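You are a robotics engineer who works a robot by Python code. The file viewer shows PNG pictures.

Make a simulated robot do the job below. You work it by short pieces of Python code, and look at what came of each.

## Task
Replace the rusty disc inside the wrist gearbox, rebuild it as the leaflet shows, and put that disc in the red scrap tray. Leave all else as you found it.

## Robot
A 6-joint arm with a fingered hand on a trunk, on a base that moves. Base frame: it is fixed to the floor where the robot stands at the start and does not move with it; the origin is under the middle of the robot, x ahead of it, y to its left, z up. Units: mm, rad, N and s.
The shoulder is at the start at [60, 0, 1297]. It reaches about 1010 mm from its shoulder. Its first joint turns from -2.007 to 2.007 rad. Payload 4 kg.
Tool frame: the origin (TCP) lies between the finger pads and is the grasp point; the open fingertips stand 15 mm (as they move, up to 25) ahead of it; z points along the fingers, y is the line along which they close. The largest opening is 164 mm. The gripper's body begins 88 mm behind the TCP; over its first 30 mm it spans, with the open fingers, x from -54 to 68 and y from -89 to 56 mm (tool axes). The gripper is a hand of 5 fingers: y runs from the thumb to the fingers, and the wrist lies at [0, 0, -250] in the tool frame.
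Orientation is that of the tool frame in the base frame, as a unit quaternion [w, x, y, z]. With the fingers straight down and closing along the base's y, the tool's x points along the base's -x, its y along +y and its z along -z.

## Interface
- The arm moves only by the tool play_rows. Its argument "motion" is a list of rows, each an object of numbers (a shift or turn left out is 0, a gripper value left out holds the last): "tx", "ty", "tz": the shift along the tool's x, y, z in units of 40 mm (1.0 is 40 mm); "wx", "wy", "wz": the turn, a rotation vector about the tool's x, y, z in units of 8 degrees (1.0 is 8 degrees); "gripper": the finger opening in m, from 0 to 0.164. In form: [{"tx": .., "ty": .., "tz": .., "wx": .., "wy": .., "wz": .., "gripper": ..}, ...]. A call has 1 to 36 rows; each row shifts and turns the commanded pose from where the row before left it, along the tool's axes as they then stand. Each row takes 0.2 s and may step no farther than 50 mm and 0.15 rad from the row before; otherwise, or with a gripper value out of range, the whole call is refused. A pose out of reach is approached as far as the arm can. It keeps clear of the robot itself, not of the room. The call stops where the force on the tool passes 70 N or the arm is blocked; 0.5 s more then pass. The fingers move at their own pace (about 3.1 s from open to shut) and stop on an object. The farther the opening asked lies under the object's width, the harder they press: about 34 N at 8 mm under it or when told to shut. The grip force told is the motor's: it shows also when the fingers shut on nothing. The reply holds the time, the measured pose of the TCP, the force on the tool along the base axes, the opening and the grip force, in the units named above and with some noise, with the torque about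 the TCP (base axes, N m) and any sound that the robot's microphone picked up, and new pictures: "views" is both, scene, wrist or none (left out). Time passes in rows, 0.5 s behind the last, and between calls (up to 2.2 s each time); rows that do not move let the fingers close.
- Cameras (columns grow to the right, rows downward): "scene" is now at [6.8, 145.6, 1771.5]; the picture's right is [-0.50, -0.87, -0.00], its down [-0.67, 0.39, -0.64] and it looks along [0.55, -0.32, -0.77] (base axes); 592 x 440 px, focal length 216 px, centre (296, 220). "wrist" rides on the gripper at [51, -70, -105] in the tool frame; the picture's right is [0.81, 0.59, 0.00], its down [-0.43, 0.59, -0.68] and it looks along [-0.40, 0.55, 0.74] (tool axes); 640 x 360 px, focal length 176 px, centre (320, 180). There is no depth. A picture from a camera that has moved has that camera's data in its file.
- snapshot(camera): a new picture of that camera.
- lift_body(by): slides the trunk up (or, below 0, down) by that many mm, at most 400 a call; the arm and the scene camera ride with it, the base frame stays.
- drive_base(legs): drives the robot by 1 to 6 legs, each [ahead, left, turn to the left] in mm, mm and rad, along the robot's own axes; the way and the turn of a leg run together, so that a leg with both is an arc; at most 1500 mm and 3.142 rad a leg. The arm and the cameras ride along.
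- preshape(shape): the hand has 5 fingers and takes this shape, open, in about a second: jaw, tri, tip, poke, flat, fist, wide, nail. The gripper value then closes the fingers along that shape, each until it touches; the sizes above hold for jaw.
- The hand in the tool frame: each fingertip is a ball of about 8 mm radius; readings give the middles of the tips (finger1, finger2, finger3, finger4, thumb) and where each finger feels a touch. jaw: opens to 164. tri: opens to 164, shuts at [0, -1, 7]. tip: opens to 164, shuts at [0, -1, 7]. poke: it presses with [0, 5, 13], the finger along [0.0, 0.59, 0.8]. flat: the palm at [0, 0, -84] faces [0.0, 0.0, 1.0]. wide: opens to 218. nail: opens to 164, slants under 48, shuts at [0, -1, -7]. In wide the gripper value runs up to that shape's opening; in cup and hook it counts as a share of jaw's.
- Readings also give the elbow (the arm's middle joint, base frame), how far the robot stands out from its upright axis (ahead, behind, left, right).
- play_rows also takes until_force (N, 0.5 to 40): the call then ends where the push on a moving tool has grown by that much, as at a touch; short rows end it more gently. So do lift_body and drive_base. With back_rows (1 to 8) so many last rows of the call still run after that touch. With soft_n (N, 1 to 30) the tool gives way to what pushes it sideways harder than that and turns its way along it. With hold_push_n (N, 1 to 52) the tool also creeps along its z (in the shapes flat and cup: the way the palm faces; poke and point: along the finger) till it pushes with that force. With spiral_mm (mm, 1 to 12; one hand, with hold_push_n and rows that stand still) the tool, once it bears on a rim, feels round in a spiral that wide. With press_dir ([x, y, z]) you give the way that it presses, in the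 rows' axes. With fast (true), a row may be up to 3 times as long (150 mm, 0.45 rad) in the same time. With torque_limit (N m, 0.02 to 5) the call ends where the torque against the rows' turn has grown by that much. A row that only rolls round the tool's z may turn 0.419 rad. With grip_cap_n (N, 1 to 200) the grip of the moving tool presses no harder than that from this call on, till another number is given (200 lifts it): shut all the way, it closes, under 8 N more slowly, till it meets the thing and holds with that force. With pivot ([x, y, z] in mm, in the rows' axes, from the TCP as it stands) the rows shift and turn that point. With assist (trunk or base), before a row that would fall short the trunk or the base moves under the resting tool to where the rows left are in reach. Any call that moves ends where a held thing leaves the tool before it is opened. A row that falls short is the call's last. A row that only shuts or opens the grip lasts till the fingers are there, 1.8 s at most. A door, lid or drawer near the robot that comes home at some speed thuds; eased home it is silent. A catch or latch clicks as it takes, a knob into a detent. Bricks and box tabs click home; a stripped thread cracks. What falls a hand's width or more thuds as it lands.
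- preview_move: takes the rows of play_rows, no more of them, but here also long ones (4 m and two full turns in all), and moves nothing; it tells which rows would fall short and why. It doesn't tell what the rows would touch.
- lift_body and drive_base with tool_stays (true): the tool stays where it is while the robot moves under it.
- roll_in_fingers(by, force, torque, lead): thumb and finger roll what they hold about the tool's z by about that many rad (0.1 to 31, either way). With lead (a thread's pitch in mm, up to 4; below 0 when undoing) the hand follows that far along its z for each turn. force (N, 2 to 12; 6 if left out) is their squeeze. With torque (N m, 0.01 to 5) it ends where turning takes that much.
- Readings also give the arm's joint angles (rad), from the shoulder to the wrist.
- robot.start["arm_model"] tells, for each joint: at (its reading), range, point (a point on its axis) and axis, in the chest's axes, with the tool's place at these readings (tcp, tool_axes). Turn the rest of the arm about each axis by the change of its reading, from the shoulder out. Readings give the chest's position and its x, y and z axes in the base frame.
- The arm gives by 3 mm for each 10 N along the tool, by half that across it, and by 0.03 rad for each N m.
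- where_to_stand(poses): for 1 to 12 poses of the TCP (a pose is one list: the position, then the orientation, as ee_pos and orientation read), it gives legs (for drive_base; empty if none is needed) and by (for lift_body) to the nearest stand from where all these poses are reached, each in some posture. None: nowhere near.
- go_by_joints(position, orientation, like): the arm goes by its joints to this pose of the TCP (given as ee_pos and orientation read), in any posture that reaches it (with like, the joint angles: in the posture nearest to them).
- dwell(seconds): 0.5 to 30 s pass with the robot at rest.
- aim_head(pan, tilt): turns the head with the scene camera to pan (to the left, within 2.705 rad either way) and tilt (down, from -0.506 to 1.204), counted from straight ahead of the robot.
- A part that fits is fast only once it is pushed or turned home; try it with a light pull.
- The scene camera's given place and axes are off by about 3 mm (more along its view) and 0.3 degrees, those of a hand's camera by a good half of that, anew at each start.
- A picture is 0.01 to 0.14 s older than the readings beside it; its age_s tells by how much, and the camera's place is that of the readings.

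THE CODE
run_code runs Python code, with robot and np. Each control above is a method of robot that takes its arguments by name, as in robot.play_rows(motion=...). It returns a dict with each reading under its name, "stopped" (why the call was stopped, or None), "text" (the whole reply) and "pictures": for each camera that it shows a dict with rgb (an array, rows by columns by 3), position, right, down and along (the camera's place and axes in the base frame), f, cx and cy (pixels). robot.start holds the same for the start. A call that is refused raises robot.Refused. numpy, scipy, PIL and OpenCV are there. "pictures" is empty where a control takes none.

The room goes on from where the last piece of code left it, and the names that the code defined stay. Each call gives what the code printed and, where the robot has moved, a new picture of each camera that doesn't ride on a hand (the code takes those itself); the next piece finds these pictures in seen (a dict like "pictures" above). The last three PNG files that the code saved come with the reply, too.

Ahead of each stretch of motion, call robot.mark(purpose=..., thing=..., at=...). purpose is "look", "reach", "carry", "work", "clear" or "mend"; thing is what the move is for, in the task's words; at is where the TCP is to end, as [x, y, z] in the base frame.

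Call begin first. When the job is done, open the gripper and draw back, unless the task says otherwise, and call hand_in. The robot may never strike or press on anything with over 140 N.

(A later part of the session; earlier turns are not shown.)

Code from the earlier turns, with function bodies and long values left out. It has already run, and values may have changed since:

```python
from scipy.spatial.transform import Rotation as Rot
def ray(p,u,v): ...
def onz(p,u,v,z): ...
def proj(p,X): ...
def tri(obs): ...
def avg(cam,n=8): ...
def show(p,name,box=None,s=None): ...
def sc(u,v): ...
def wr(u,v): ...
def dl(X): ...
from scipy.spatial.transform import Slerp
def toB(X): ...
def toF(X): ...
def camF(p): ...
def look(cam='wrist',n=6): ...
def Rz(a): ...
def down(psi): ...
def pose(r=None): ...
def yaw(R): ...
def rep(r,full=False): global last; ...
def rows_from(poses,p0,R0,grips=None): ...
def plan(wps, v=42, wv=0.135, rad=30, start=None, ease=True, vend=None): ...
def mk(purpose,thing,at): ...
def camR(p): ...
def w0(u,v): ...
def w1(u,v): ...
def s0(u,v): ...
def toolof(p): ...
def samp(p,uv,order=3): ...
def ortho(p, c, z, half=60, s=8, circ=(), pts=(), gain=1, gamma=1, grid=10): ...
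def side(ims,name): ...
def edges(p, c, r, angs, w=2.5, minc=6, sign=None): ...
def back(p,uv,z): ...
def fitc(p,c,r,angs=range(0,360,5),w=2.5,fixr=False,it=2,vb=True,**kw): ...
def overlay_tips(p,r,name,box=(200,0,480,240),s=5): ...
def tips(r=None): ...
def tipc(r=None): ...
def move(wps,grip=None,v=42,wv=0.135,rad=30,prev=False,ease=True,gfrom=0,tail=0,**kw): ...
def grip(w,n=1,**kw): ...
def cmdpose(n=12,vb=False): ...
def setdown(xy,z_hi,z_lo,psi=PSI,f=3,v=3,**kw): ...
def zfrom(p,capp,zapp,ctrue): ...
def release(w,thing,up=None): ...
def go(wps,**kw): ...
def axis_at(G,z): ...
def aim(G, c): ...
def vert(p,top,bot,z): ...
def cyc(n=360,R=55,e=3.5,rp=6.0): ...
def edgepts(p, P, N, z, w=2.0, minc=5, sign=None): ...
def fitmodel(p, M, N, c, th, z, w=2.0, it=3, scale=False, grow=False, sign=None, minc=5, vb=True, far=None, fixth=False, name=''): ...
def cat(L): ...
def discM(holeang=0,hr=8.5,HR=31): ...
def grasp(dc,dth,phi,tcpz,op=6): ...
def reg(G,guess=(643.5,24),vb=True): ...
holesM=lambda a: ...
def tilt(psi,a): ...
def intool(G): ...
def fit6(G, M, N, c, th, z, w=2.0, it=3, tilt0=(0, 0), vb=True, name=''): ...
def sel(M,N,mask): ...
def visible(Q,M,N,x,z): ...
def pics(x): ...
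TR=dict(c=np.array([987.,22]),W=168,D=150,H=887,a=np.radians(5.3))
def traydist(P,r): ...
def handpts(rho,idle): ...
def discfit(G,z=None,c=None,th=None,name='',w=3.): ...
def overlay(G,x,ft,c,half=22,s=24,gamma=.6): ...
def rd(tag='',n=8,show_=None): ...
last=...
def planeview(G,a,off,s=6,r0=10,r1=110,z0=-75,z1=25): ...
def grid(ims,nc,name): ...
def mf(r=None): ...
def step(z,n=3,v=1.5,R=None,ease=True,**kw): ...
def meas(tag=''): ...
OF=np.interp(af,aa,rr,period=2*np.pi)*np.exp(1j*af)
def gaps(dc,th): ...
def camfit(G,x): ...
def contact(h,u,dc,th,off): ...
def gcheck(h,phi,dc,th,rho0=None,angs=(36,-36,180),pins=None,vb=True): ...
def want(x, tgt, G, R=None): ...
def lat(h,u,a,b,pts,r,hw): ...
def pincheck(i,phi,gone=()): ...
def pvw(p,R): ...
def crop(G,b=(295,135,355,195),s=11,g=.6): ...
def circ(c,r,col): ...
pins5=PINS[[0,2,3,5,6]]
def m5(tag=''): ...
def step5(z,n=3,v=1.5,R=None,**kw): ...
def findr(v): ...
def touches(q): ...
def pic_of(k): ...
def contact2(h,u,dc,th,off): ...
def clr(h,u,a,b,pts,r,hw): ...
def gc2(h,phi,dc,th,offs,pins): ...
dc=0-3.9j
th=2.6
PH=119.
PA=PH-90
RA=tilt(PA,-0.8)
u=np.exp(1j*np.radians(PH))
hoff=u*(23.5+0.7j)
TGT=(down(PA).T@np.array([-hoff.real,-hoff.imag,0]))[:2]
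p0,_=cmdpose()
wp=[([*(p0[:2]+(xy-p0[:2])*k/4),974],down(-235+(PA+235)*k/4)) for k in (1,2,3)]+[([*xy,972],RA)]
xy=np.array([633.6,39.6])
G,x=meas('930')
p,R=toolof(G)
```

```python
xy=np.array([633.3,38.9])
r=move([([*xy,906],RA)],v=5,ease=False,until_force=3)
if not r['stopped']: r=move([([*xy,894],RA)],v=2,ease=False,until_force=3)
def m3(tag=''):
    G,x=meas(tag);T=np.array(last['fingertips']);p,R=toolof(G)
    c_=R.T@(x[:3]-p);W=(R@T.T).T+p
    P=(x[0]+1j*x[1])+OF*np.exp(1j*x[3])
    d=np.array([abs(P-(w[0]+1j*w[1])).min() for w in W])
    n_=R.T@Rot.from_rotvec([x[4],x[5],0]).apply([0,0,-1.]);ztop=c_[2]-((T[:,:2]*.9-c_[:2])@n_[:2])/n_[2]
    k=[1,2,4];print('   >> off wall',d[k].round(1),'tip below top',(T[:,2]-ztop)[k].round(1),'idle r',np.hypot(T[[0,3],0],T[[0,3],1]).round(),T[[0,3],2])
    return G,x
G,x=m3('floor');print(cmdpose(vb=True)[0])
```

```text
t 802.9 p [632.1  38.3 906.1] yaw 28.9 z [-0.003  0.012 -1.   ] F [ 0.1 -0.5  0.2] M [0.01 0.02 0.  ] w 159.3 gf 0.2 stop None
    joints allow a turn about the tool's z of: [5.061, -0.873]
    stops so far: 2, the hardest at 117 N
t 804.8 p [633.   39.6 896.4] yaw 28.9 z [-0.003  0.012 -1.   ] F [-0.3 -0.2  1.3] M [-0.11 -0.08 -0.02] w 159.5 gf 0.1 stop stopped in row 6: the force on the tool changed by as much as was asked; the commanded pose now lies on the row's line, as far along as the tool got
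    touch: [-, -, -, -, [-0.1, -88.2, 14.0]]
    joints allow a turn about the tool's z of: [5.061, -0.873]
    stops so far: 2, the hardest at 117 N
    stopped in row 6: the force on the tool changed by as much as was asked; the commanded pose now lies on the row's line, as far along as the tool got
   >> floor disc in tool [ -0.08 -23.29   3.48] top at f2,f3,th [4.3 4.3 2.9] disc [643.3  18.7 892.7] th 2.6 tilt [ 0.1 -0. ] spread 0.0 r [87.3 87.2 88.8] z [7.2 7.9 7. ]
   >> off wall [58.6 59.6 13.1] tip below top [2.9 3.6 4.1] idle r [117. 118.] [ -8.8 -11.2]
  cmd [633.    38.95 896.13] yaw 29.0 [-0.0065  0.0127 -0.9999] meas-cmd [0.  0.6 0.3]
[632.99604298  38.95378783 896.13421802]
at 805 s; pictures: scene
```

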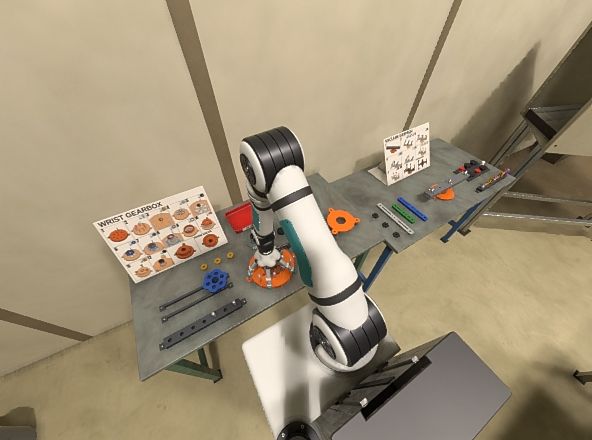

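```python
r=rep(robot.play_rows(motion=[{'gripper':.100}]+[{'tx':0}]*2,hold_push_n=2.5,grip_cap_n=6))
G,x=m3('close');print(np.array(last['fingertips']))
```

```text
t 806.1 p [633.2  39.4 896.8] yaw 29.1 z [-0.007  0.014 -1.   ] F [ 2.7 -4.1  2.2] M [ 0.18  0.09 -0.04] w 121.9 gf 6.0 stop None
    mean force: [-0.06, -0.56, 3.46]
    touch: [-, [42.3, 51.7, 15.9], [-41.8, 51.6, 15.7], -, [-1.0, -74.8, 6.4]]
    joints allow a turn about the tool's z of: [5.061, -0.873]
    stops so far: 2, the hardest at 117 N
   >> close disc in tool [ -0.3  -22.28   3.83] top at f2,f3,th [5.1 5.  3. ] disc [644.4  19.5 891. ] th 3.2 tilt [-0.1 -0.2] spread 0.0 r [63.8 65.3 80. ] z [7.  6.8 5.7]
   >> off wall [34.3 37.9  5.4] tip below top [1.9 1.8 2.7] idle r [115. 117.] [-7.4 -9.9]
[[ 109.   -36.7   -7.4]
 [  37.    52.     7. ]
 [ -37.5   53.4    6.8]
 [-112.   -35.4   -9.9]
 [   0.2  -80.     5.7]]
at 806 s; pictures: scene
```

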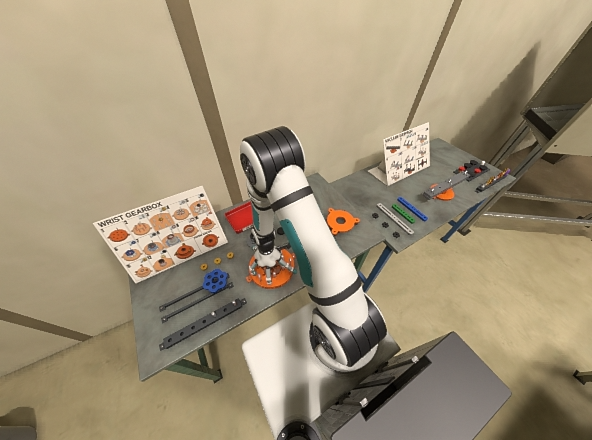

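```python
r=rep(robot.play_rows(motion=[{'tx':0}]*6,hold_push_n=2.5))
G,x=m3('close');print(np.array(last['fingertips']))
```

```text
t 807.6 p [634.3  36.7 895.5] yaw 28.9 z [-0.006  0.017 -1.   ] F [ 3.7 -7.6  2.9] M [ 0.12  0.08 -0.05] w 104.7 gf 6.2 stop None
    mean force: [0.56, -7.14, 2.55]
    touch: [-, [34.1, 42.3, 16.5], [-35.4, 42.1, 16.0], -, [0.4, -72.5, 5.5]]
    joints allow a turn about the tool's z of: [5.061, -0.873]
    stops so far: 2, the hardest at 117 N
   >> close disc in tool [ -0.63 -20.1    3.99] top at f2,f3,th [5.2 5.  3.1] disc [643.6  18.7 891.7] th 3.4 tilt [ 0.  -0.4] spread 0.0 r [53.6 54.7 74. ] z [5.7 6.6 5.8]
   >> off wall [22.6 25.6  1.6] tip below top [0.5 1.6 2.7] idle r [102.  97.] [1.5 3.7]
[[ 97.  -32.5   1.5]
 [ 31.8  43.1   5.7]
 [-32.3  44.2   6.6]
 [-91.9 -29.7   3.7]
 [ -0.5 -74.    5.8]]
at 808 s; pictures: scene
```

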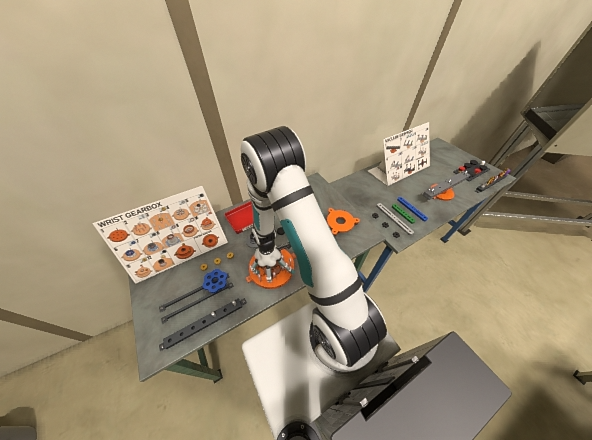

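```python
pc,Rc=cmdpose(vb=True);xy=pc[:2].copy()
mk('work','rusty disc (raise its near side)',[*xy,pc[2]+5])
r=move([([*xy,pc[2]+5],RA)],v=2,tail=3)
G,x=m3('up');print(np.array(last['fingertips']))
r=rep(robot.dwell(seconds=1.5))
G,x=m3('later');print(np.array(last['fingertips']))
```

```text
cmd [632.85  38.99 895.61] yaw 29.0 [-0.0054  0.0116 -0.9999] meas-cmd [ 1.4 -2.3 -0.1]
t 808.7 p [633.5  34.  898.3] yaw 29.1 z [-0.006  0.017 -1.   ] F [ 3.3 -6.4 -0.8] M [ 0.04  0.05 -0.05] w 103.2 gf 6.5 stop stopped in row 4: the held thing left the tool; the commanded pose is now the measured one
    touch: [-, -, -, -, [-0.7, -70.5, 5.9]]
    joints allow a turn about the tool's z of: [5.061, -0.873]
    stops so far: 2, the hardest at 117 N
    stopped in row 4: the held thing left the tool; the commanded pose is now the measured one
   >> up disc in tool [ -0.89 -18.04   5.3 ] top at f2,f3,th [6.5 6.2 4.5] disc [643.3  19.4 891.4] th 3.5 tilt [ 0.  -0.4] spread 0.0 r [52.5 52.1 71.3] z [5.9 7.1 6.9]
   >> off wall [20.4 21.6  1.1] tip below top [-0.6  0.9  2.4] idle r [102.  96.] [1.5 5.1]
[[ 97.  -32.5   1.5]
 [ 32.1  41.6   5.9]
 [-29.9  42.7   7.1]
 [-91.6 -30.2   5.1]
 [  0.2 -71.3   6.9]]
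t 810.2 p [633.5  34.  898.3] yaw 29.1 z [-0.005  0.015 -1.   ] F [ 3.  -6.2 -2.4] M [0.08 0.06 0.01] w 103.2 gf 5.8 stop None
    mean force: [0.52, -7.38, -2.13]
    touch: [-, -, -, -, [-1.2, -69.7, 5.9]]
    stops so far: 2, the hardest at 117 N
   >> later disc in tool [ -0.91 -18.05   5.23] top at f2,f3,th [6.2 6.  4.5] disc [643.3  19.4 891.3] th 3.5 tilt [ 0.1 -0.3] spread 0.0 r [52.5 52.1 71.3] z [5.9 7.1 6.9]
   >> off wall [20.5 21.6  1.1] tip below top [-0.3  1.1  2.4] idle r [103.  96.] [1.7 5.1]
[[ 98.3 -32.3   1.7]
 [ 32.1  41.6   5.9]
 [-29.9  42.7   7.1]
 [-91.6 -30.2   5.1]
 [  0.2 -71.3   6.9]]
at 810 s; pictures: scene
```

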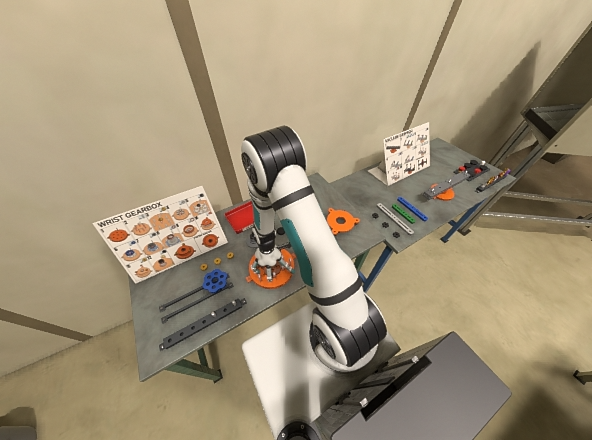

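```python
mk('reach','rusty disc',[631,42,886])
r=rep(robot.preshape(shape='nail'))
RA=tilt(PA,-1.5);R0=RA
xy=np.array([633.0,38.9])+4.2*np.array([u.real,u.imag])
r=go([([*xy,899.5],RA)],v=3)
r=move([([*xy,895],RA)],v=1.5,ease=False,until_force=2)
G,x=m3('floor');print(cmdpose(vb=True)[0])
r=rep(robot.play_rows(motion=[{'gripper':.052}]+[{'tx':0}]*10,grip_cap_n=5))
G,x=m3('close');print(np.array(last['fingertips']));show(G,'as_3.png')
```

```text
t 811.1 p [634.9  37.4 899.3] yaw 29.1 z [-0.006  0.013 -1.   ] F [ 0.2 -0.   0.5] M [ 0.    0.02 -0.01] w 158.1 gf 0.1 stop None
    stops so far: 2, the hardest at 117 N
t 812.2 p [631.2  42.3 898.6] yaw 29.1 z [-0.01   0.022 -1.   ] F [-0.3  0.6 -0.6] M [0.02 0.01 0.02] w 163.9 gf 0.0 stop None
    joints allow a turn about the tool's z of: [5.061, -0.873]
    stops so far: 2, the hardest at 117 N
t 813.5 p [631.5  42.2 897.1] yaw 28.9 z [-0.008  0.021 -1.   ] F [-0.6  0.3  1.6] M [-0.13 -0.04 -0.04] w 164.0 gf 0.1 stop stopped in row 3: the force on the tool changed by as much as was asked; the commanded pose now lies on the row's line, as far along as the tool got
    touch: [-, -, -, -, [0.1, -89.8, 13.2]]
    joints allow a turn about the tool's z of: [5.061, -0.873]
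    stops so far: 2, the hardest at 117 N
    stopped in row 3: the force on the tool changed by as much as was asked; the commanded pose now lies on the row's line, as far along as the tool got
   >> floor disc in tool [  0.32 -26.9    4.01] top at f2,f3,th [6.6 5.7 2.7] disc [642.8  18.8 892.8] th 3.2 tilt [ 0.1 -0.5] spread 0.0 r [90.  90.1 90.3] z [6.7 7.7 6.1]
   >> off wall [63.7 65.6 11. ] tip below top [0.1 2.  3.4] idle r [116. 119.] [ -8.9 -11.2]
  cmd [630.76  42.65 896.89] yaw 29.0 [-0.0133  0.0223 -0.9997] meas-cmd [ 0.8 -0.4  0.2]
[630.75966356  42.64581825 896.89224958]
t 817.0 p [633.7  39.7 896.3] yaw 28.8 z [-0.008  0.023 -1.   ] F [ 3.8 -8.6 -0.7] M [-0.03  0.01 -0.13] w 82.5 gf 4.7 stop None
    mean force: [-0.15, -3.6, 0.9]
    touch: [-, -, -, -, [0.0, -75.1, 5.3]]
    joints allow a turn about the tool's z of: [5.061, -0.873]
    stops so far: 2, the hardest at 117 N
   >> close disc in tool [ -0.61 -23.12   3.66] top at f2,f3,th [4.7 4.6 2.7] disc [643.7  19.2 891.9] th 4.0 tilt [ 0.3 -0.2] spread 0.0 r [31.1 30.4 77.5] z [-5.4 -6.7  6.6]
   >> off wall [2.1 4.2 2.2] tip below top [-10.1 -11.3   3.9] idle r [99. 98.] [2.3 3. ]
[[ 94.2 -31.4   2.3]
 [ 18.3  25.2  -5.4]
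 [-18.7  24.   -6.7]
 [-93.6 -29.8   3. ]
 [  0.5 -77.5   6.6]]
at 818 s; pictures: scene, as_3.png
```

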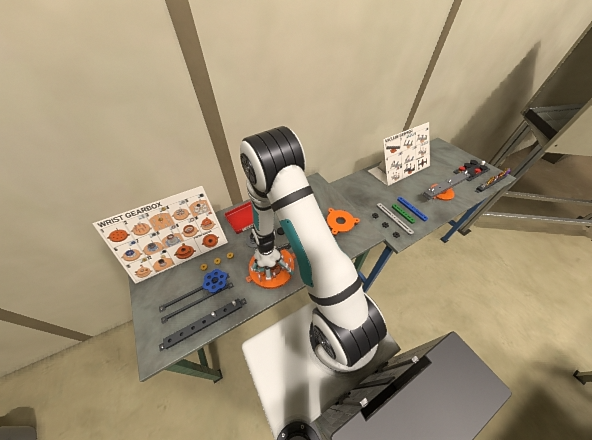

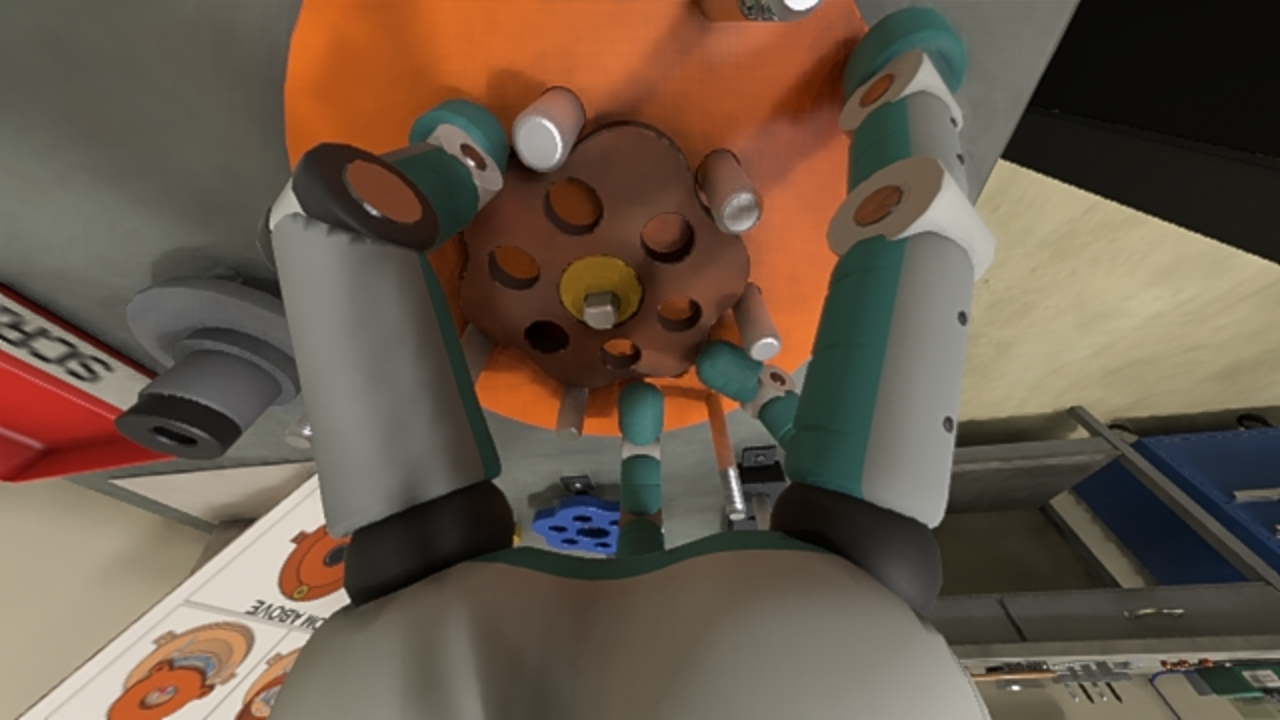

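```python
pc,Rc=cmdpose(vb=True)
xy=pc[:2]+5*np.array([u.real,u.imag])
r=move([([*xy,pc[2]],RA)],v=2,tail=2,grip_cap_n=2)
G,x=m3('shift');print(np.array(last['fingertips']))
```

```text
cmd [630.71  42.52 897.18] yaw 29.0 [-0.0132  0.0216 -0.9997] meas-cmd [ 3.  -2.9 -0.9]
t 823.3 p [630.3  44.1 897.8] yaw 28.8 z [-0.008  0.023 -1.   ] F [ 4.3 -9.3 -0.5] M [ 0.    0.02 -0.07] w 86.4 gf 1.9 stop None
    mean force: [0.74, -10.62, -1.29]
    touch: [-, -, -, -, [0.5, -79.3, 4.3]]
    joints allow a turn about the tool's z of: [5.061, -0.873]
    stops so far: 2, the hardest at 117 N
   >> shift disc in tool [ -0.99 -27.74   3.65] top at f2,f3,th [5.  4.9 2.5] disc [643.3  20.  891.4] th 4.0 tilt [ 0.1 -0.4] spread 0.0 r [32.7 32.1 81.9] z [-5.5 -5.8  4.5]
   >> off wall [7.5 9.  2. ] tip below top [-10.5 -10.7   2. ] idle r [109. 110.] [-4.7 -3.9]
[[ 103.4  -34.3   -4.7]
 [  19.2   26.5   -5.5]
 [ -18.1   26.5   -5.8]
 [-105.1  -32.5   -3.9]
 [  -0.4  -81.9    4.5]]
at 824 s; pictures: scene
```

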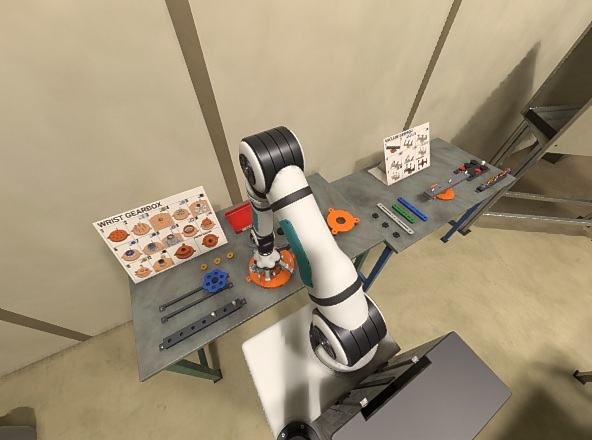

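```python
def piv(pt,Rn,dz=0,dxy=(0,0),n=3):
    pc,Rc=cmdpose();pt=np.array(pt,float);S=Slerp([0,1],Rot.from_matrix([Rc,Rn]))
    return [(pc+Rc@pt-S(k/n).as_matrix()@pt+np.array([*dxy,dz])*k/n,S(k/n).as_matrix()) for k in range(1,n+1)]
RB=tilt(PA,5.0)
wp=piv([0,-82,4.5],RB,dz=-1.0,n=1);print(wp[-1][0])
r=move(wp,v=2.5,wv=0.02,tail=1,until_force=7)
G,x=m3('tilt5');print(np.array(last['fingertips']));print(cmdpose(vb=True)[0]);show(G,'as_4.png')
```

```text
[628.56742246  46.95707252 885.97507426]
t 830.1 p [628.3  44.7 888.3] yaw 28.7 z [ 0.039 -0.079 -0.996] F [  3.  -10.6   3.8] M [-0.08 -0.06 -0.17] w 86.3 gf 1.8 stop None
    touch: [-, [13.5, 26.0, 2.7], -, -, [-0.5, -80.5, 3.4]]
    joints allow a turn about the tool's z of: [4.538, -1.571]
    stops so far: 2, the hardest at 117 N
   >> tilt5 disc in tool [ -1.49 -28.58  -2.71] top at f2,f3,th [-7.3 -7.8  1.5] disc [643.4  19.1 892.1] th 3.9 tilt [ 0.3 -0.2] spread 0.0 r [32.5 32.1 81.9] z [-4.  -5.8  4.5]
   >> off wall [8.4 9.5 1.7] tip below top [3.3 2.  3. ] idle r [112. 110.] [-4.8 -2.8]
[[ 105.8  -35.5   -4.8]
 [  19.8   25.8   -4. ]
 [ -18.1   26.5   -5.8]
 [-104.5  -34.1   -2.8]
 [  -0.4  -81.9    4.5]]
  cmd [628.7   47.03 886.35] yaw 29.0 [ 0.0414 -0.0745 -0.9964] meas-cmd [-0.4 -2.3  1.9]
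[628.69741962  47.03035838 886.35162644]
at 834 s; pictures: scene, as_4.png
```

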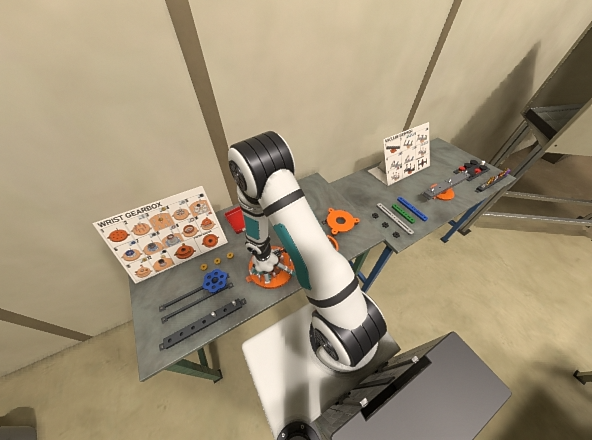

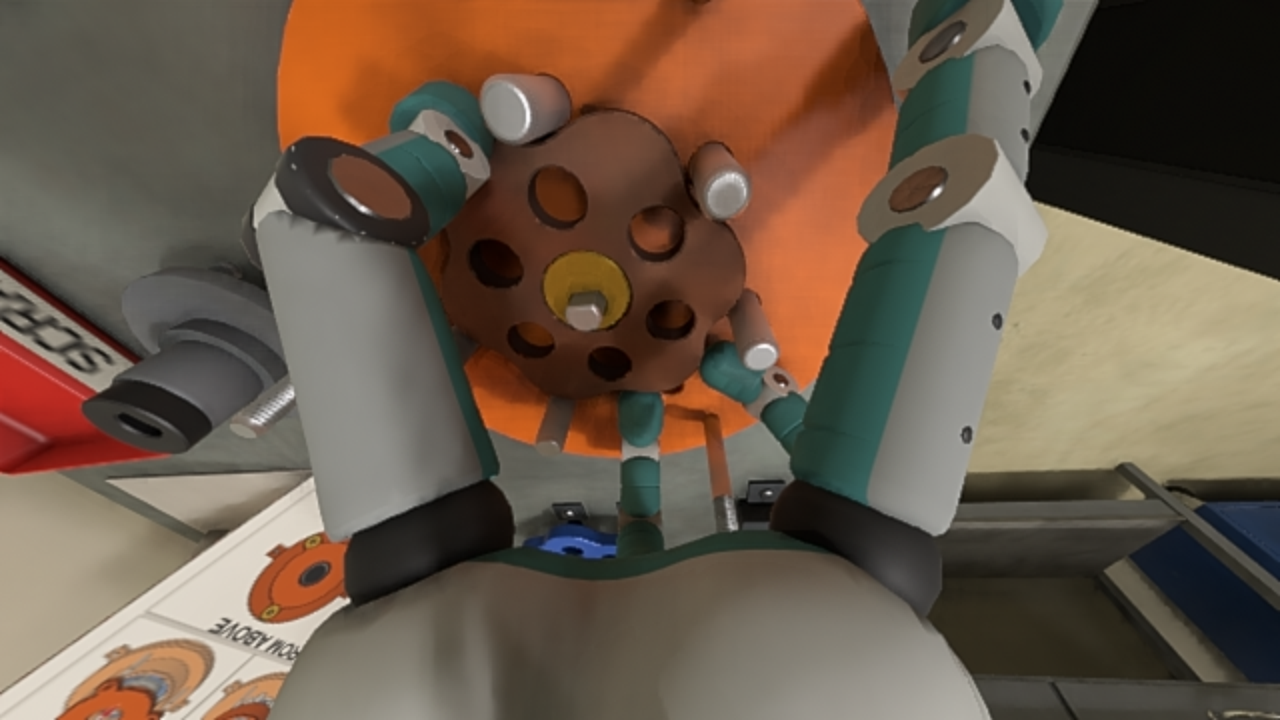

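```python
RB=tilt(PA,6.0)
wp=piv([0,-82,4.5],RB,dz=-0.3,dxy=-2.5*np.array([u.real,u.imag]),n=1);print(wp[-1][0])
r=move(wp,grip=36,v=0.8,wv=0.02,ease=False,tail=3,grip_cap_n=4.5)
G,x=m3('close');print(np.array(last['fingertips']))
```

```text
[630.03165224  44.65186559 884.56881083]
t 839.1 p [629.7  41.4 887. ] yaw 28.8 z [ 0.052 -0.097 -0.994] F [ 2.8 -8.2  6.4] M [-0.01  0.09 -0.16] w 85.4 gf 4.4 stop None
    mean force: [-0.25, -9.07, 6.24]
    touch: [[95.0, -31.0, 8.4], [13.6, 24.6, 0.9], [-12.9, 23.4, -0.6], -, [-0.3, -78.6, 4.5]]
    joints allow a turn about the tool's z of: [4.363, -1.745]
    stops so far: 2, the hardest at 117 N
   >> close disc in tool [ -1.4  -27.11  -2.81] top at f2,f3,th [-8.2 -8.7  2.4] disc [642.5  19.3 891.3] th 4.1 tilt [ 0.7 -0.6] spread 0.0 r [31.7 30.7 80.5] z [-6.  -5.3  4.9]
   >> off wall [6.3 7.1 2. ] tip below top [2.2 3.4 2.5] idle r [101. 106.] [ 1.  -1.1]
[[  96.   -31.1    1. ]
 [  18.2   25.9   -6. ]
 [ -17.5   25.2   -5.3]
 [-100.5  -32.7   -1.1]
 [   0.3  -80.5    4.9]]
at 839 s; pictures: scene
```

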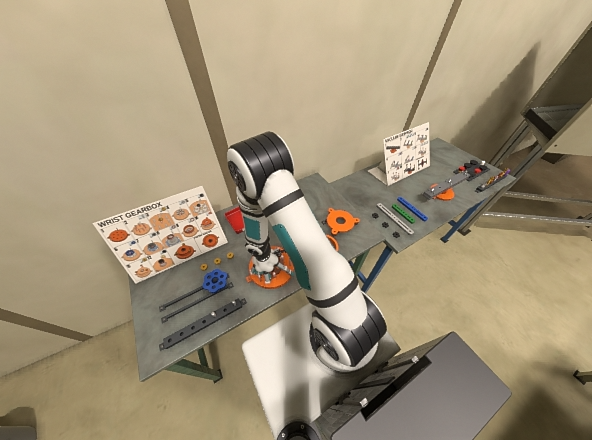

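```python
wp=piv([0,-81,4.9],RB,dz=0,dxy=-3.0*np.array([u.real,u.imag]),n=1);print(wp[-1][0])
r=move(wp,v=1,ease=False,tail=3,grip_cap_n=7.5)
G,x=m3('cap7.5');print(np.array(last['fingertips']));print('F tool',(pose()[1].T@toF(mf())).round(1))
```

```text
[631.04443275  42.0410305  884.61763041]
t 840.4 p [630.1  41.9 886.6] yaw 28.8 z [ 0.051 -0.1   -0.994] F [ 0.4 -5.3  8.3] M [-0.11  0.02 -0.17] w 84.7 gf 7.2 stop None
    mean force: [-1.56, -5.09, 7.53]
    touch: [[93.2, -28.5, 8.4], [12.8, 24.8, 1.0], [-11.9, 24.6, 1.3], [-98.5, -30.4, 7.8], [0.2, -75.2, 3.9]]
    joints allow a turn about the tool's z of: [4.363, -1.571]
    stops so far: 2, the hardest at 117 N
   >> cap7.5 disc in tool [ -1.66 -25.15  -2.87] top at f2,f3,th [-7.9 -8.5  2.2] disc [643.5  19.7 890.5] th 4.3 tilt [ 0.3 -0.7] spread 0.1 r [31.8 32.  78.7] z [-6.2 -5.9  5.5]
   >> off wall [5.  6.9 2.2] tip below top [1.7 2.6 3.3] idle r [ 97. 104.] [3.2 1.4]
[[ 92.2 -30.6   3.2]
 [ 18.3  26.   -6.2]
 [-18.3  26.3  -5.9]
 [-98.3 -32.8   1.4]
 [ -0.1 -78.7   5.5]]
F tool [ 2.2 -5.7 -6.9]
at 840 s; pictures: scene
```

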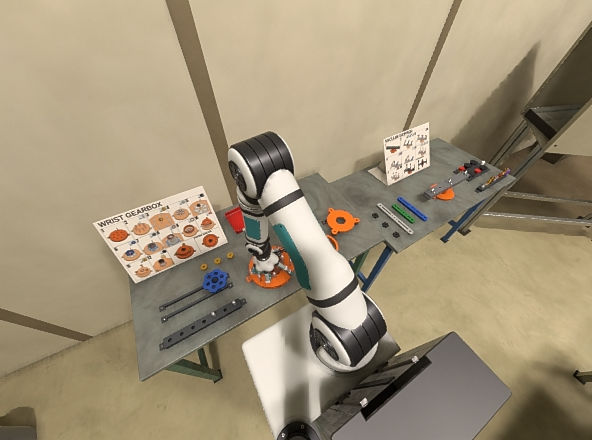

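```python
ex=pose()[1][:2,0]
wp=piv([0,-79,5.5],RB,dz=0,dxy=-2.5*np.array([u.real,u.imag])+0.8*ex,n=1);print(wp[-1][0])
r=move(wp,v=1,ease=False,tail=3,grip_cap_n=10)
G,x=m3('cap10');print(np.array(last['fingertips']));print('F tool',(pose()[1].T@toF(mf())).round(1))
```

```text
[631.72569679  39.53486606 884.47517374]
t 841.7 p [632.2  39.5 886.2] yaw 28.8 z [ 0.053 -0.099 -0.994] F [-2.4 -1.4  8.4] M [-0.14  0.01 -0.1 ] w 84.2 gf 10.5 stop None
    mean force: [-1.96, 0.09, 8.65]
    touch: [[91.6, -27.6, 8.9], [13.9, 25.0, 0.3], [-15.7, 23.7, -1.7], [-97.6, -30.4, 8.3], [-0.1, -75.9, 3.9]]
    joints allow a turn about the tool's z of: [4.363, -1.571]
    stops so far: 2, the hardest at 117 N
   >> cap10 disc in tool [ -1.88 -23.59  -3.16] top at f2,f3,th [-8.6 -8.9  2.3] disc [642.4  19.7 891.8] th 4.5 tilt [0.3 0. ] spread 0.1 r [32.1 32.2 77.4] z [-6.  -6.3  5.3]
   >> off wall [4.2 5.6 2.7] tip below top [2.6 2.6 3. ] idle r [ 96. 102.] [4.3 3.1]
[[ 92.1 -28.7   4.3]
 [ 17.9  26.7  -6. ]
 [-17.6  27.   -6.3]
 [-97.2 -30.9   3.1]
 [  0.4 -77.4   5.3]]
F tool [ 1.9 -0.6 -8.6]
at 842 s; pictures: scene
```

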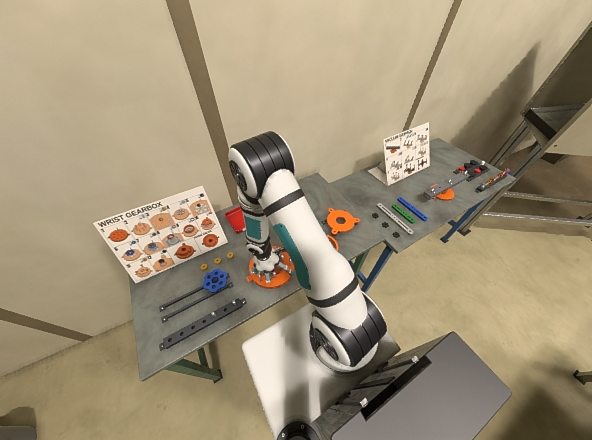

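```python
pc,Rc=cmdpose();xy=pc[:2]+0.5*ex;R0=RB;z0=pc[2]
mk('carry','rusty disc out of the gearbox',[*xy,965])
r=move([([*xy,z0+8],RB)],v=1.5,tail=3)
G,x=m3('up');print(np.array(last['fingertips']));print('F tool',(pose()[1].T@toF(mf())).round(1))
```

```text
t 844.2 p [632.2  38.9 890.4] yaw 28.9 z [ 0.048 -0.092 -0.995] F [ 2.9 -3.  -5.9] M [0.12 0.07 0.02] w 85.2 gf 10.5 stop None
    mean force: [0.66, -4.4, -5.2]
    touch: [-, [16.1, 23.8, -2.3], [-16.0, 23.1, -1.1], -, [0.6, -73.8, 6.1]]
    joints allow a turn about the tool's z of: [4.363, -1.571]
    stops so far: 2, the hardest at 117 N
   >> up disc in tool [ -2.   -22.62  -1.56] top at f2,f3,th [-6.8 -7.8  4.3] disc [643.   19.7 893.2] th 4.9 tilt [ 1.7 -0.6] spread 0.0 r [31.9 32.1 76.4] z [-5.  -5.3  5.8]
   >> off wall [3.3 4.9 2.7] tip below top [1.8 2.5 1.5] idle r [ 94. 100.] [5.3 3.3]
[[ 89.1 -28.9   5.3]
 [ 17.9  26.4  -5. ]
 [-17.7  26.8  -5.3]
 [-95.5 -30.7   3.3]
 [  0.9 -76.4   5.8]]
F tool [-0.1 -3.9  5.6]
at 844 s; pictures: scene
```

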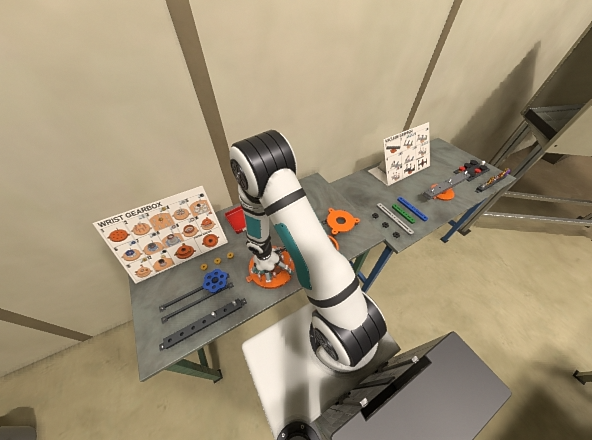

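```python
U=np.array([u.real,u.imag])
RB=tilt(PA,5.3);R0=RB
wp=piv([0,26,-5],RB,dz=-8.3,dxy=-1.8*U,n=1);print(wp[-1][0])
r=move(wp,v=2,tail=1)
G,x=m3('down');print('F tool',(pose()[1].T@toF(mf())).round(1) if 'mean force' in last['text'] else '')
r=rep(robot.play_rows(motion=[{'tx':0}]*3,grip_cap_n=15))
G,x=m3('cap15');print(np.array(last['fingertips']));print('F tool',(pose()[1].T@toF(mf())).round(1))
```

```text
[632.26878191  38.03992344 883.46942024]
t 845.9 p [632.2  37.6 887.3] yaw 28.8 z [ 0.047 -0.095 -0.994] F [-2.2  1.2  8.8] M [-0.4  -0.08 -0.05] w 84.9 gf 10.2 stop None
    touch: [[90.6, -28.4, 10.0], [15.5, 26.2, -1.0], [-14.8, 25.3, -1.7], [-95.8, -30.1, 9.1], [0.7, -72.6, 4.2]]
    joints allow a turn about the tool's z of: [4.538, -1.571]
    stops so far: 2, the hardest at 117 N
   >> down disc in tool [ -1.89 -21.47  -2.52] top at f2,f3,th [-7.6 -7.9  2.7] disc [643.5  19.2 891.9] th 4.7 tilt [ 0.4 -0.2] spread 0.0 r [33.9 32.2 75. ] z [-5.2 -4.2  6.2]
   >> off wall [4.  3.6 2.5] tip below top [2.4 3.7 3.5] idle r [ 95. 101.] [4.4 1.5]
F tool 
t 846.5 p [632.3  37.3 887.4] yaw 28.7 z [ 0.044 -0.099 -0.994] F [-2.8  1.5  9.6] M [-0.44 -0.01 -0.12] w 84.4 gf 14.9 stop None
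    mean force: [-1.64, 2.74, 9.62]
    touch: [[91.1, -28.4, 10.2], [15.7, 26.1, -2.3], [-15.0, 24.6, -3.2], [-97.5, -30.0, 8.7], [-0.1, -71.9, 5.6]]
    joints allow a turn about the tool's z of: [4.538, -1.571]
    stops so far: 2, the hardest at 117 N
   >> cap15 disc in tool [ -1.91 -21.15  -2.47] top at f2,f3,th [-7.5 -8.   2.7] disc [643.5  19.1 891.8] th 4.7 tilt [ 0.5 -0.3] spread 0.0 r [33.9 33.4 73.4] z [-5.2 -5.3  5.7]
   >> off wall [3.8 4.8 1.1] tip below top [2.3 2.7 3. ] idle r [ 94. 102.] [5.1 1.2]
[[ 89.7 -27.7   5.1]
 [ 17.8  28.8  -5.2]
 [-17.   28.7  -5.3]
 [-97.  -30.4   1.2]
 [ -0.1 -73.4   5.7]]
F tool [ 1.4  1.9 -9.9]
at 847 s; pictures: scene
```

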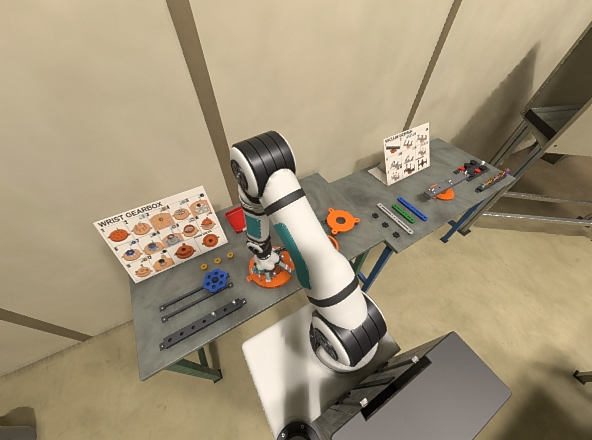

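```python
pc,Rc=cmdpose();xy=pc[:2]+0.4*ex-0.4*U;z0=pc[2];print(pc)
r=move([([*xy,z0+11],RB)],v=2.2,tail=2)
G,x=m3('up');print(np.array(last['fingertips']));print('F tool',(pose()[1].T@toF(mf())).round(1))
```

```text
[632.16194863  37.32078042 883.36959447]
t 848.4 p [632.3  37.2 893.9] yaw 28.8 z [ 0.04  -0.081 -0.996] F [-0.2 -0.4 -4.5] M [0.06 0.11 0.01] w 84.8 gf 15.0 stop None
    mean force: [-0.34, -0.12, -4.6]
    touch: [-, [16.0, 26.3, -3.0], [-14.5, 25.7, -2.9], -, [-0.1, -71.7, 5.8]]
    joints allow a turn about the tool's z of: [4.538, -1.571]
    stops so far: 2, the hardest at 117 N
   >> up disc in tool [ -2.03 -21.01  -1.73] top at f2,f3,th [-7.  -8.1  4.1] disc [643.   19.3 895.4] th 4.9 tilt [ 2.4 -0.6] spread 0.0 r [33.9 33.4 73.4] z [-4.3 -5.3  5.7]
   >> off wall [3.9 4.7 1.1] tip below top [2.7 2.8 1.6] idle r [ 94. 101.] [4.5 2.4]
[[ 89.5 -30.    4.5]
 [ 18.4  28.5  -4.3]
 [-17.   28.7  -5.3]
 [-95.8 -30.9   2.4]
 [ -0.1 -73.4   5.7]]
F tool [0.3 0.3 4.6]
at 848 s; pictures: scene
```

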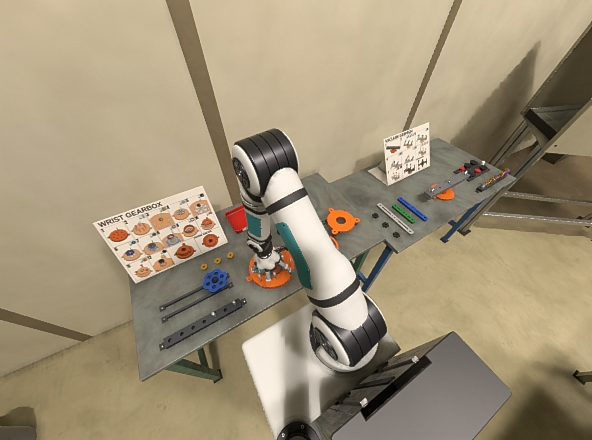

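```python
r=rep(robot.dwell(seconds=1.0))
G,x=m3('rest');print(np.array(last['fingertips']));print('F tool',(pose()[1].T@toF(mf())).round(1));show(G,'as_5.png')
print(TR)
```

```text
t 849.4 p [632.5  37.  893.8] yaw 28.9 z [ 0.04  -0.081 -0.996] F [ 0.6 -0.3 -4.4] M [ 0.04  0.05 -0.03] w 84.5 gf 15.0 stop None
    mean force: [-0.08, -0.28, -4.19]
    touch: [-, [15.2, 25.7, -2.7], [-14.4, 26.8, -3.0], -, [-0.2, -71.9, 6.4]]
    stops so far: 2, the hardest at 117 N
   >> rest disc in tool [ -2.15 -20.78  -1.76] top at f2,f3,th [-6.9 -7.6  3.7] disc [643.2  19.5 895.4] th 4.9 tilt [ 1.7 -0.3] spread 0.1 r [33.5 33.4 73.4] z [-3.7 -5.3  5.7]
   >> off wall [3.1 4.5 1.4] tip below top [3.2 2.3 2. ] idle r [ 94. 101.] [4.5 2.4]
[[ 89.5 -30.    4.5]
 [ 16.8  29.   -3.7]
 [-17.   28.7  -5.3]
 [-95.8 -30.9   2.4]
 [ -0.1 -73.4   5.7]]
F tool [0.1 0.1 4.2]
{'c': array([987.,  22.]), 'W': 168, 'D': 150, 'H': 887, 'a': np.float64(0.09250245035569947)}
at 849 s; pictures: scene, as_5.png
```

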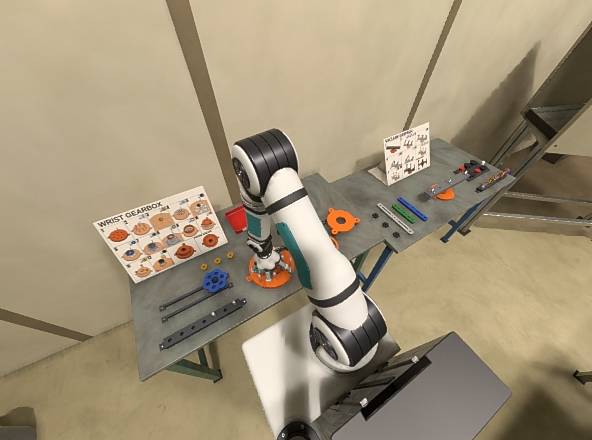

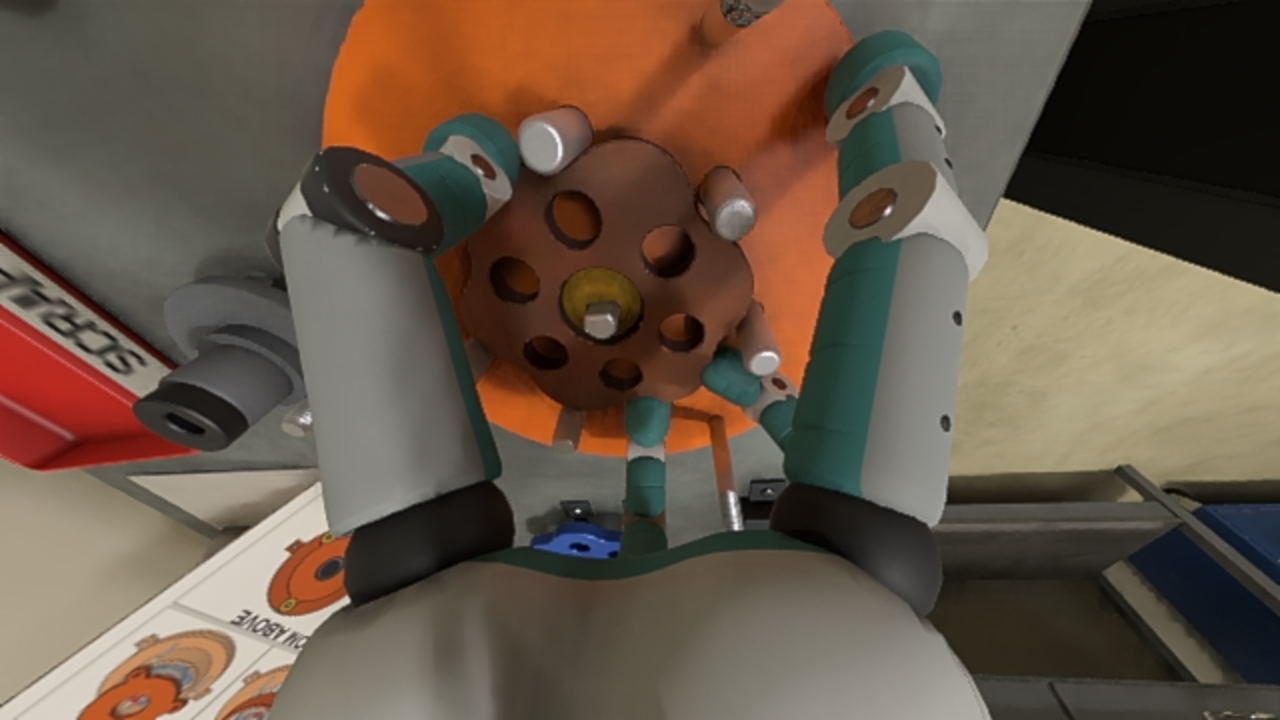

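```python
def finger_pts(a,tip,dip,pip):
    e=np.array([np.sin(np.radians(a)),np.cos(np.radians(a))]);o=[]
    for (A,B) in ((tip,dip),(dip,pip)):
        for t in (0,.33,.66,1): r_,z_=np.array(A)*(1-t)+np.array(B)*t;o.append([*(e*r_),z_])
    return o
def handpts(k):
    # k: 0 closed .. 1 opened
    L=lambda A,B:tuple(np.array(A)*(1-k)+np.array(B)*k)
    P=finger_pts(180,L((73.4,5.7),(78,7)),L((75,-17),(79,-16)),(77,-48))
    kk=min(1,k*2.5);f=lambda A,B,C_:tuple((np.array(A)*(1-kk)+np.array(B)*kk) if k<.4 else (np.array(B)+(np.array(C_)-np.array(B))*(k-.4)/.6))
    for a in(36,-36):P+=finger_pts(a,f((33.5,-5),(50,7),(74,7)),f((52,-16),(57,-16),(76,-16)),f((68,-43),(72,-44),(77,-48)))
    for a in(108,-108):
        P+=finger_pts(a,f((94,4.5),(112,-6),(117,-11)),f((88,-18),(100,-27),(104,-30)),f((76,-47),(80,-50),(82,-52)))
        P+=finger_pts(a,f((101,2.4),(112,-6),(117,-11)),f((92,-20),(100,-27),(104,-30)),f((77,-48),(80,-50),(82,-52)))
    return np.array(P)
p,R=toolof(G);DT=((np.stack([OF.real,OF.imag,0*OF.real],1)[::8]@(Rot.from_rotvec([x[4],x[5],0])*Rot.from_rotvec([0,0,x[3]])).as_matrix().T+x[:3])-p)@R
DT=np.vstack([DT,DT+R.T@[0,0,-10]])
res=[]
for psi in np.arange(-20,81,5.):
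    Rr=tilt(psi,5.3);zc=865-(DT@Rr.T)[:,2].min()
    HP=[handpts(k)@Rr.T+[0,0,30*k] for k in (0,.2,.4,.7,1)];D_=DT@Rr.T
    for d in np.arange(940,981,2.):
        for l in np.arange(-10,70,2.):
            c=np.array([d,l,zc]);m=min(min(traydist(h+c,9).min() for h in HP),traydist(D_+c,0).min())
            if m>1.5: res.append((m,psi,d,l,zc))
res=np.array(res);res=res[np.argsort(-res[:,0])]
seen_=set()
for q in res:
    if q[1] not in seen_: seen_.add(q[1]);print(q.round(1))
```

```text
Traceback (most recent call last):
  File "code204", line 26, in <module>
    res=np.array(res);res=res[np.argsort(-res[:,0])]
                                          ~~~^^^^^
IndexError: too many indices for array: array is 1-dimensional, but 2 were indexed
at 849 s; pictures: none, as the robot has not moved
```

```python
def tsearch(psis,hs,ds=np.arange(936,1000,3.),ls=np.arange(-24,72,3.)):
    for psi in psis:
        Rr=tilt(psi,5.3);D_=DT@Rr.T;o=[]
        for hh in hs:
            zc=863+hh-D_[:,2].min();HP=np.vstack([handpts(k)@Rr.T+[0,0,30*k] for k in (0,.2,.4,.7,1)])
            Cg=np.array([[d,l,zc] for d in ds for l in ls])
            m=np.minimum(traydist(HP[None]+Cg[:,None],9).min(1),traydist(D_[None]+Cg[:,None],0).min(1))
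            q=(((D_.mean(0)+Cg)[:,:2]-TR['c'])@np.array([[np.cos(TR['a']),-np.sin(TR['a'])],[np.sin(TR['a']),np.cos(TR['a'])]]))
            m[(abs(q)>[30,38]).any(1)]=-9
            i=m.argmax();o.append((hh,round(m[i],1),Cg[i].round().tolist()))
        print(psi,o)
tsearch(np.arange(-140,81,10),(2,12,20))
```

```text
-140 [(2, np.float64(-4.7), [972.0, 6.0, 873.0]), (12, np.float64(0.5), [987.0, 12.0, 883.0]), (20, np.float64(4.4), [987.0, 3.0, 891.0])]
-130 [(2, np.float64(-0.5), [975.0, 39.0, 873.0]), (12, np.float64(0.9), [981.0, 36.0, 883.0]), (20, np.float64(2.5), [987.0, 0.0, 891.0])]
-120 [(2, np.float64(-5.7), [978.0, 42.0, 873.0]), (12, np.float64(-3.2), [984.0, -6.0, 883.0]), (20, np.float64(-0.8), [984.0, -6.0, 891.0])]
-110 [(2, np.float64(-4.3), [993.0, 24.0, 873.0]), (12, np.float64(-0.7), [990.0, 51.0, 883.0]), (20, np.float64(4.6), [996.0, 36.0, 891.0])]
-100 [(2, np.float64(-4.2), [975.0, 54.0, 873.0]), (12, np.float64(-0.3), [993.0, 45.0, 883.0]), (20, np.float64(4.4), [999.0, 42.0, 891.0])]
-90 [(2, np.float64(-1.6), [975.0, 51.0, 873.0]), (12, np.float64(0.7), [996.0, 51.0, 883.0]), (20, np.float64(5.0), [999.0, 51.0, 891.0])]
-80 [(2, np.float64(-1.7), [981.0, -12.0, 873.0]), (12, np.float64(0.7), [996.0, 54.0, 883.0]), (20, np.float64(3.4), [999.0, 54.0, 891.0])]
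-70 [(2, np.float64(-4.1), [981.0, -9.0, 873.0]), (12, np.float64(-0.8), [996.0, 9.0, 883.0]), (20, np.float64(3.4), [999.0, 6.0, 891.0])]
-60 [(2, np.float64(-4.6), [996.0, -3.0, 873.0]), (12, np.float64(-0.3), [993.0, 15.0, 883.0]), (20, np.float64(4.6), [999.0, 12.0, 891.0])]
-50 [(2, np.float64(-6.2), [981.0, 9.0, 873.0]), (12, np.float64(-4.1), [978.0, 48.0, 883.0]), (20, np.float64(-1.7), [981.0, 51.0, 891.0])]
-40 [(2, np.float64(-0.9), [981.0, 3.0, 873.0]), (12, np.float64(1.7), [984.0, 9.0, 883.0]), (20, np.float64(2.8), [981.0, 42.0, 891.0])]
-30 [(2, np.float64(-4.4), [984.0, 36.0, 873.0]), (12, np.float64(0.9), [984.0, 33.0, 883.0]), (20, np.float64(5.2), [984.0, 36.0, 891.0])]
-20 [(2, np.float64(-0.1), [966.0, 21.0, 873.0]), (12, np.float64(0.5), [975.0, 21.0, 883.0]), (20, np.float64(1.8), [975.0, 27.0, 891.0])]
-10 [(2, np.float64(-2.0), [993.0, 27.0, 873.0]), (12, np.float64(0.4), [993.0, 36.0, 883.0]), (20, np.float64(2.4), [993.0, 42.0, 891.0])]
0 [(2, np.float64(0.3), [990.0, 27.0, 873.0]), (12, np.float64(2.4), [990.0, 27.0, 883.0]), (20, np.float64(4.8), [987.0, 48.0, 891.0])]
10 [(2, np.float64(1.3), [984.0, 30.0, 873.0]), (12, np.float64(3.3), [984.0, 30.0, 883.0]), (20, np.float64(5.1), [984.0, 30.0, 891.0])]
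20 [(2, np.float64(-1.9), [981.0, 21.0, 873.0]), (12, np.float64(0.3), [978.0, 36.0, 883.0]), (20, np.float64(2.7), [978.0, 39.0, 891.0])]
30 [(2, np.float64(-3.0), [999.0, 27.0, 873.0]), (12, np.float64(0.0), [999.0, 24.0, 883.0]), (20, np.float64(0.0), [996.0, 33.0, 891.0])]
40 [(2, np.float64(-4.2), [987.0, 36.0, 873.0]), (12, np.float64(1.2), [987.0, 33.0, 883.0]), (20, np.float64(4.3), [987.0, 39.0, 891.0])]
50 [(2, np.float64(-0.6), [999.0, 6.0, 873.0]), (12, np.float64(0.8), [993.0, 9.0, 883.0]), (20, np.float64(2.3), [987.0, 42.0, 891.0])]
60 [(2, np.float64(-4.3), [942.0, 9.0, 873.0]), (12, np.float64(-2.5), [942.0, -9.0, 883.0]), (20, np.float64(0.0), [942.0, -9.0, 891.0])]
70 [(2, np.float64(-4.4), [984.0, -9.0, 873.0]), (12, np.float64(-0.8), [984.0, -6.0, 883.0]), (20, np.float64(4.6), [978.0, 9.0, 891.0])]
80 [(2, np.float64(-4.3), [999.0, -9.0, 873.0]), (12, np.float64(-0.3), [981.0, 0.0, 883.0]), (20, np.float64(4.5), [975.0, 3.0, 891.0])]
at 849 s; pictures: none, as the robot has not moved
```

```python
print('lowest',(np.vstack([DT,handpts(0)+[0,0,8]])@RB.T)[:,2].min())
pc,Rc=cmdpose();xy=pc[:2].copy()
r=move([([*xy,932],RB)],v=4.5,until_force=3)
rd.z+=932-pc[2]
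G,x=m3('out');print(np.array(last['fingertips']));show(G,'as_6.png')
for tg in ([984,30,880],[980,30,880],[976,30,880]): print(tg,pvw(tg,tilt(10,5.3)))
```

```text
lowest -9.763415084977114
t 852.0 p [632.3  36.4 933.5] yaw 28.9 z [ 0.04  -0.081 -0.996] F [-0.6  0.3 -3.9] M [0.05 0.07 0.  ] w 84.5 gf 15.0 stop None
    touch: [-, [14.9, 27.2, -2.0], [-14.8, 25.8, -3.5], -, [0.2, -72.7, 5.8]]
    joints allow a turn about the tool's z of: [4.538, -1.396]
    stops so far: 2, the hardest at 117 N
   >> out disc in tool [ -2.3  -20.59  -1.33] top at f2,f3,th [-6.8 -7.3  4.3] disc [643.5  18.8 935.3] th 5.1 tilt [1.9 0. ] spread 0.0 r [33.5 33.4 73.5] z [-3.7 -5.3  6.2]
   >> off wall [3.  4.3 1.8] tip below top [3.1 2.  1.9] idle r [ 94. 101.] [4.5 2.4]
[[ 89.5 -30.    4.5]
 [ 16.8  29.   -3.7]
 [-17.   28.7  -5.3]
 [-95.8 -30.9   2.4]
 [  0.  -73.5   6.2]]
[984, 30, 880] would fall short: row 4 (row 4: the arm is stretched; short by 12.0 mm and 0.0 rad; the last pose is in reach with the trunk moved by -50.0 mm; with assist the robot looks for a place from which the rows are in reach)

[980, 30, 880] every row is in reach

[976, 30, 880] every row is in reach
at 852 s; pictures: scene, as_6.png
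```

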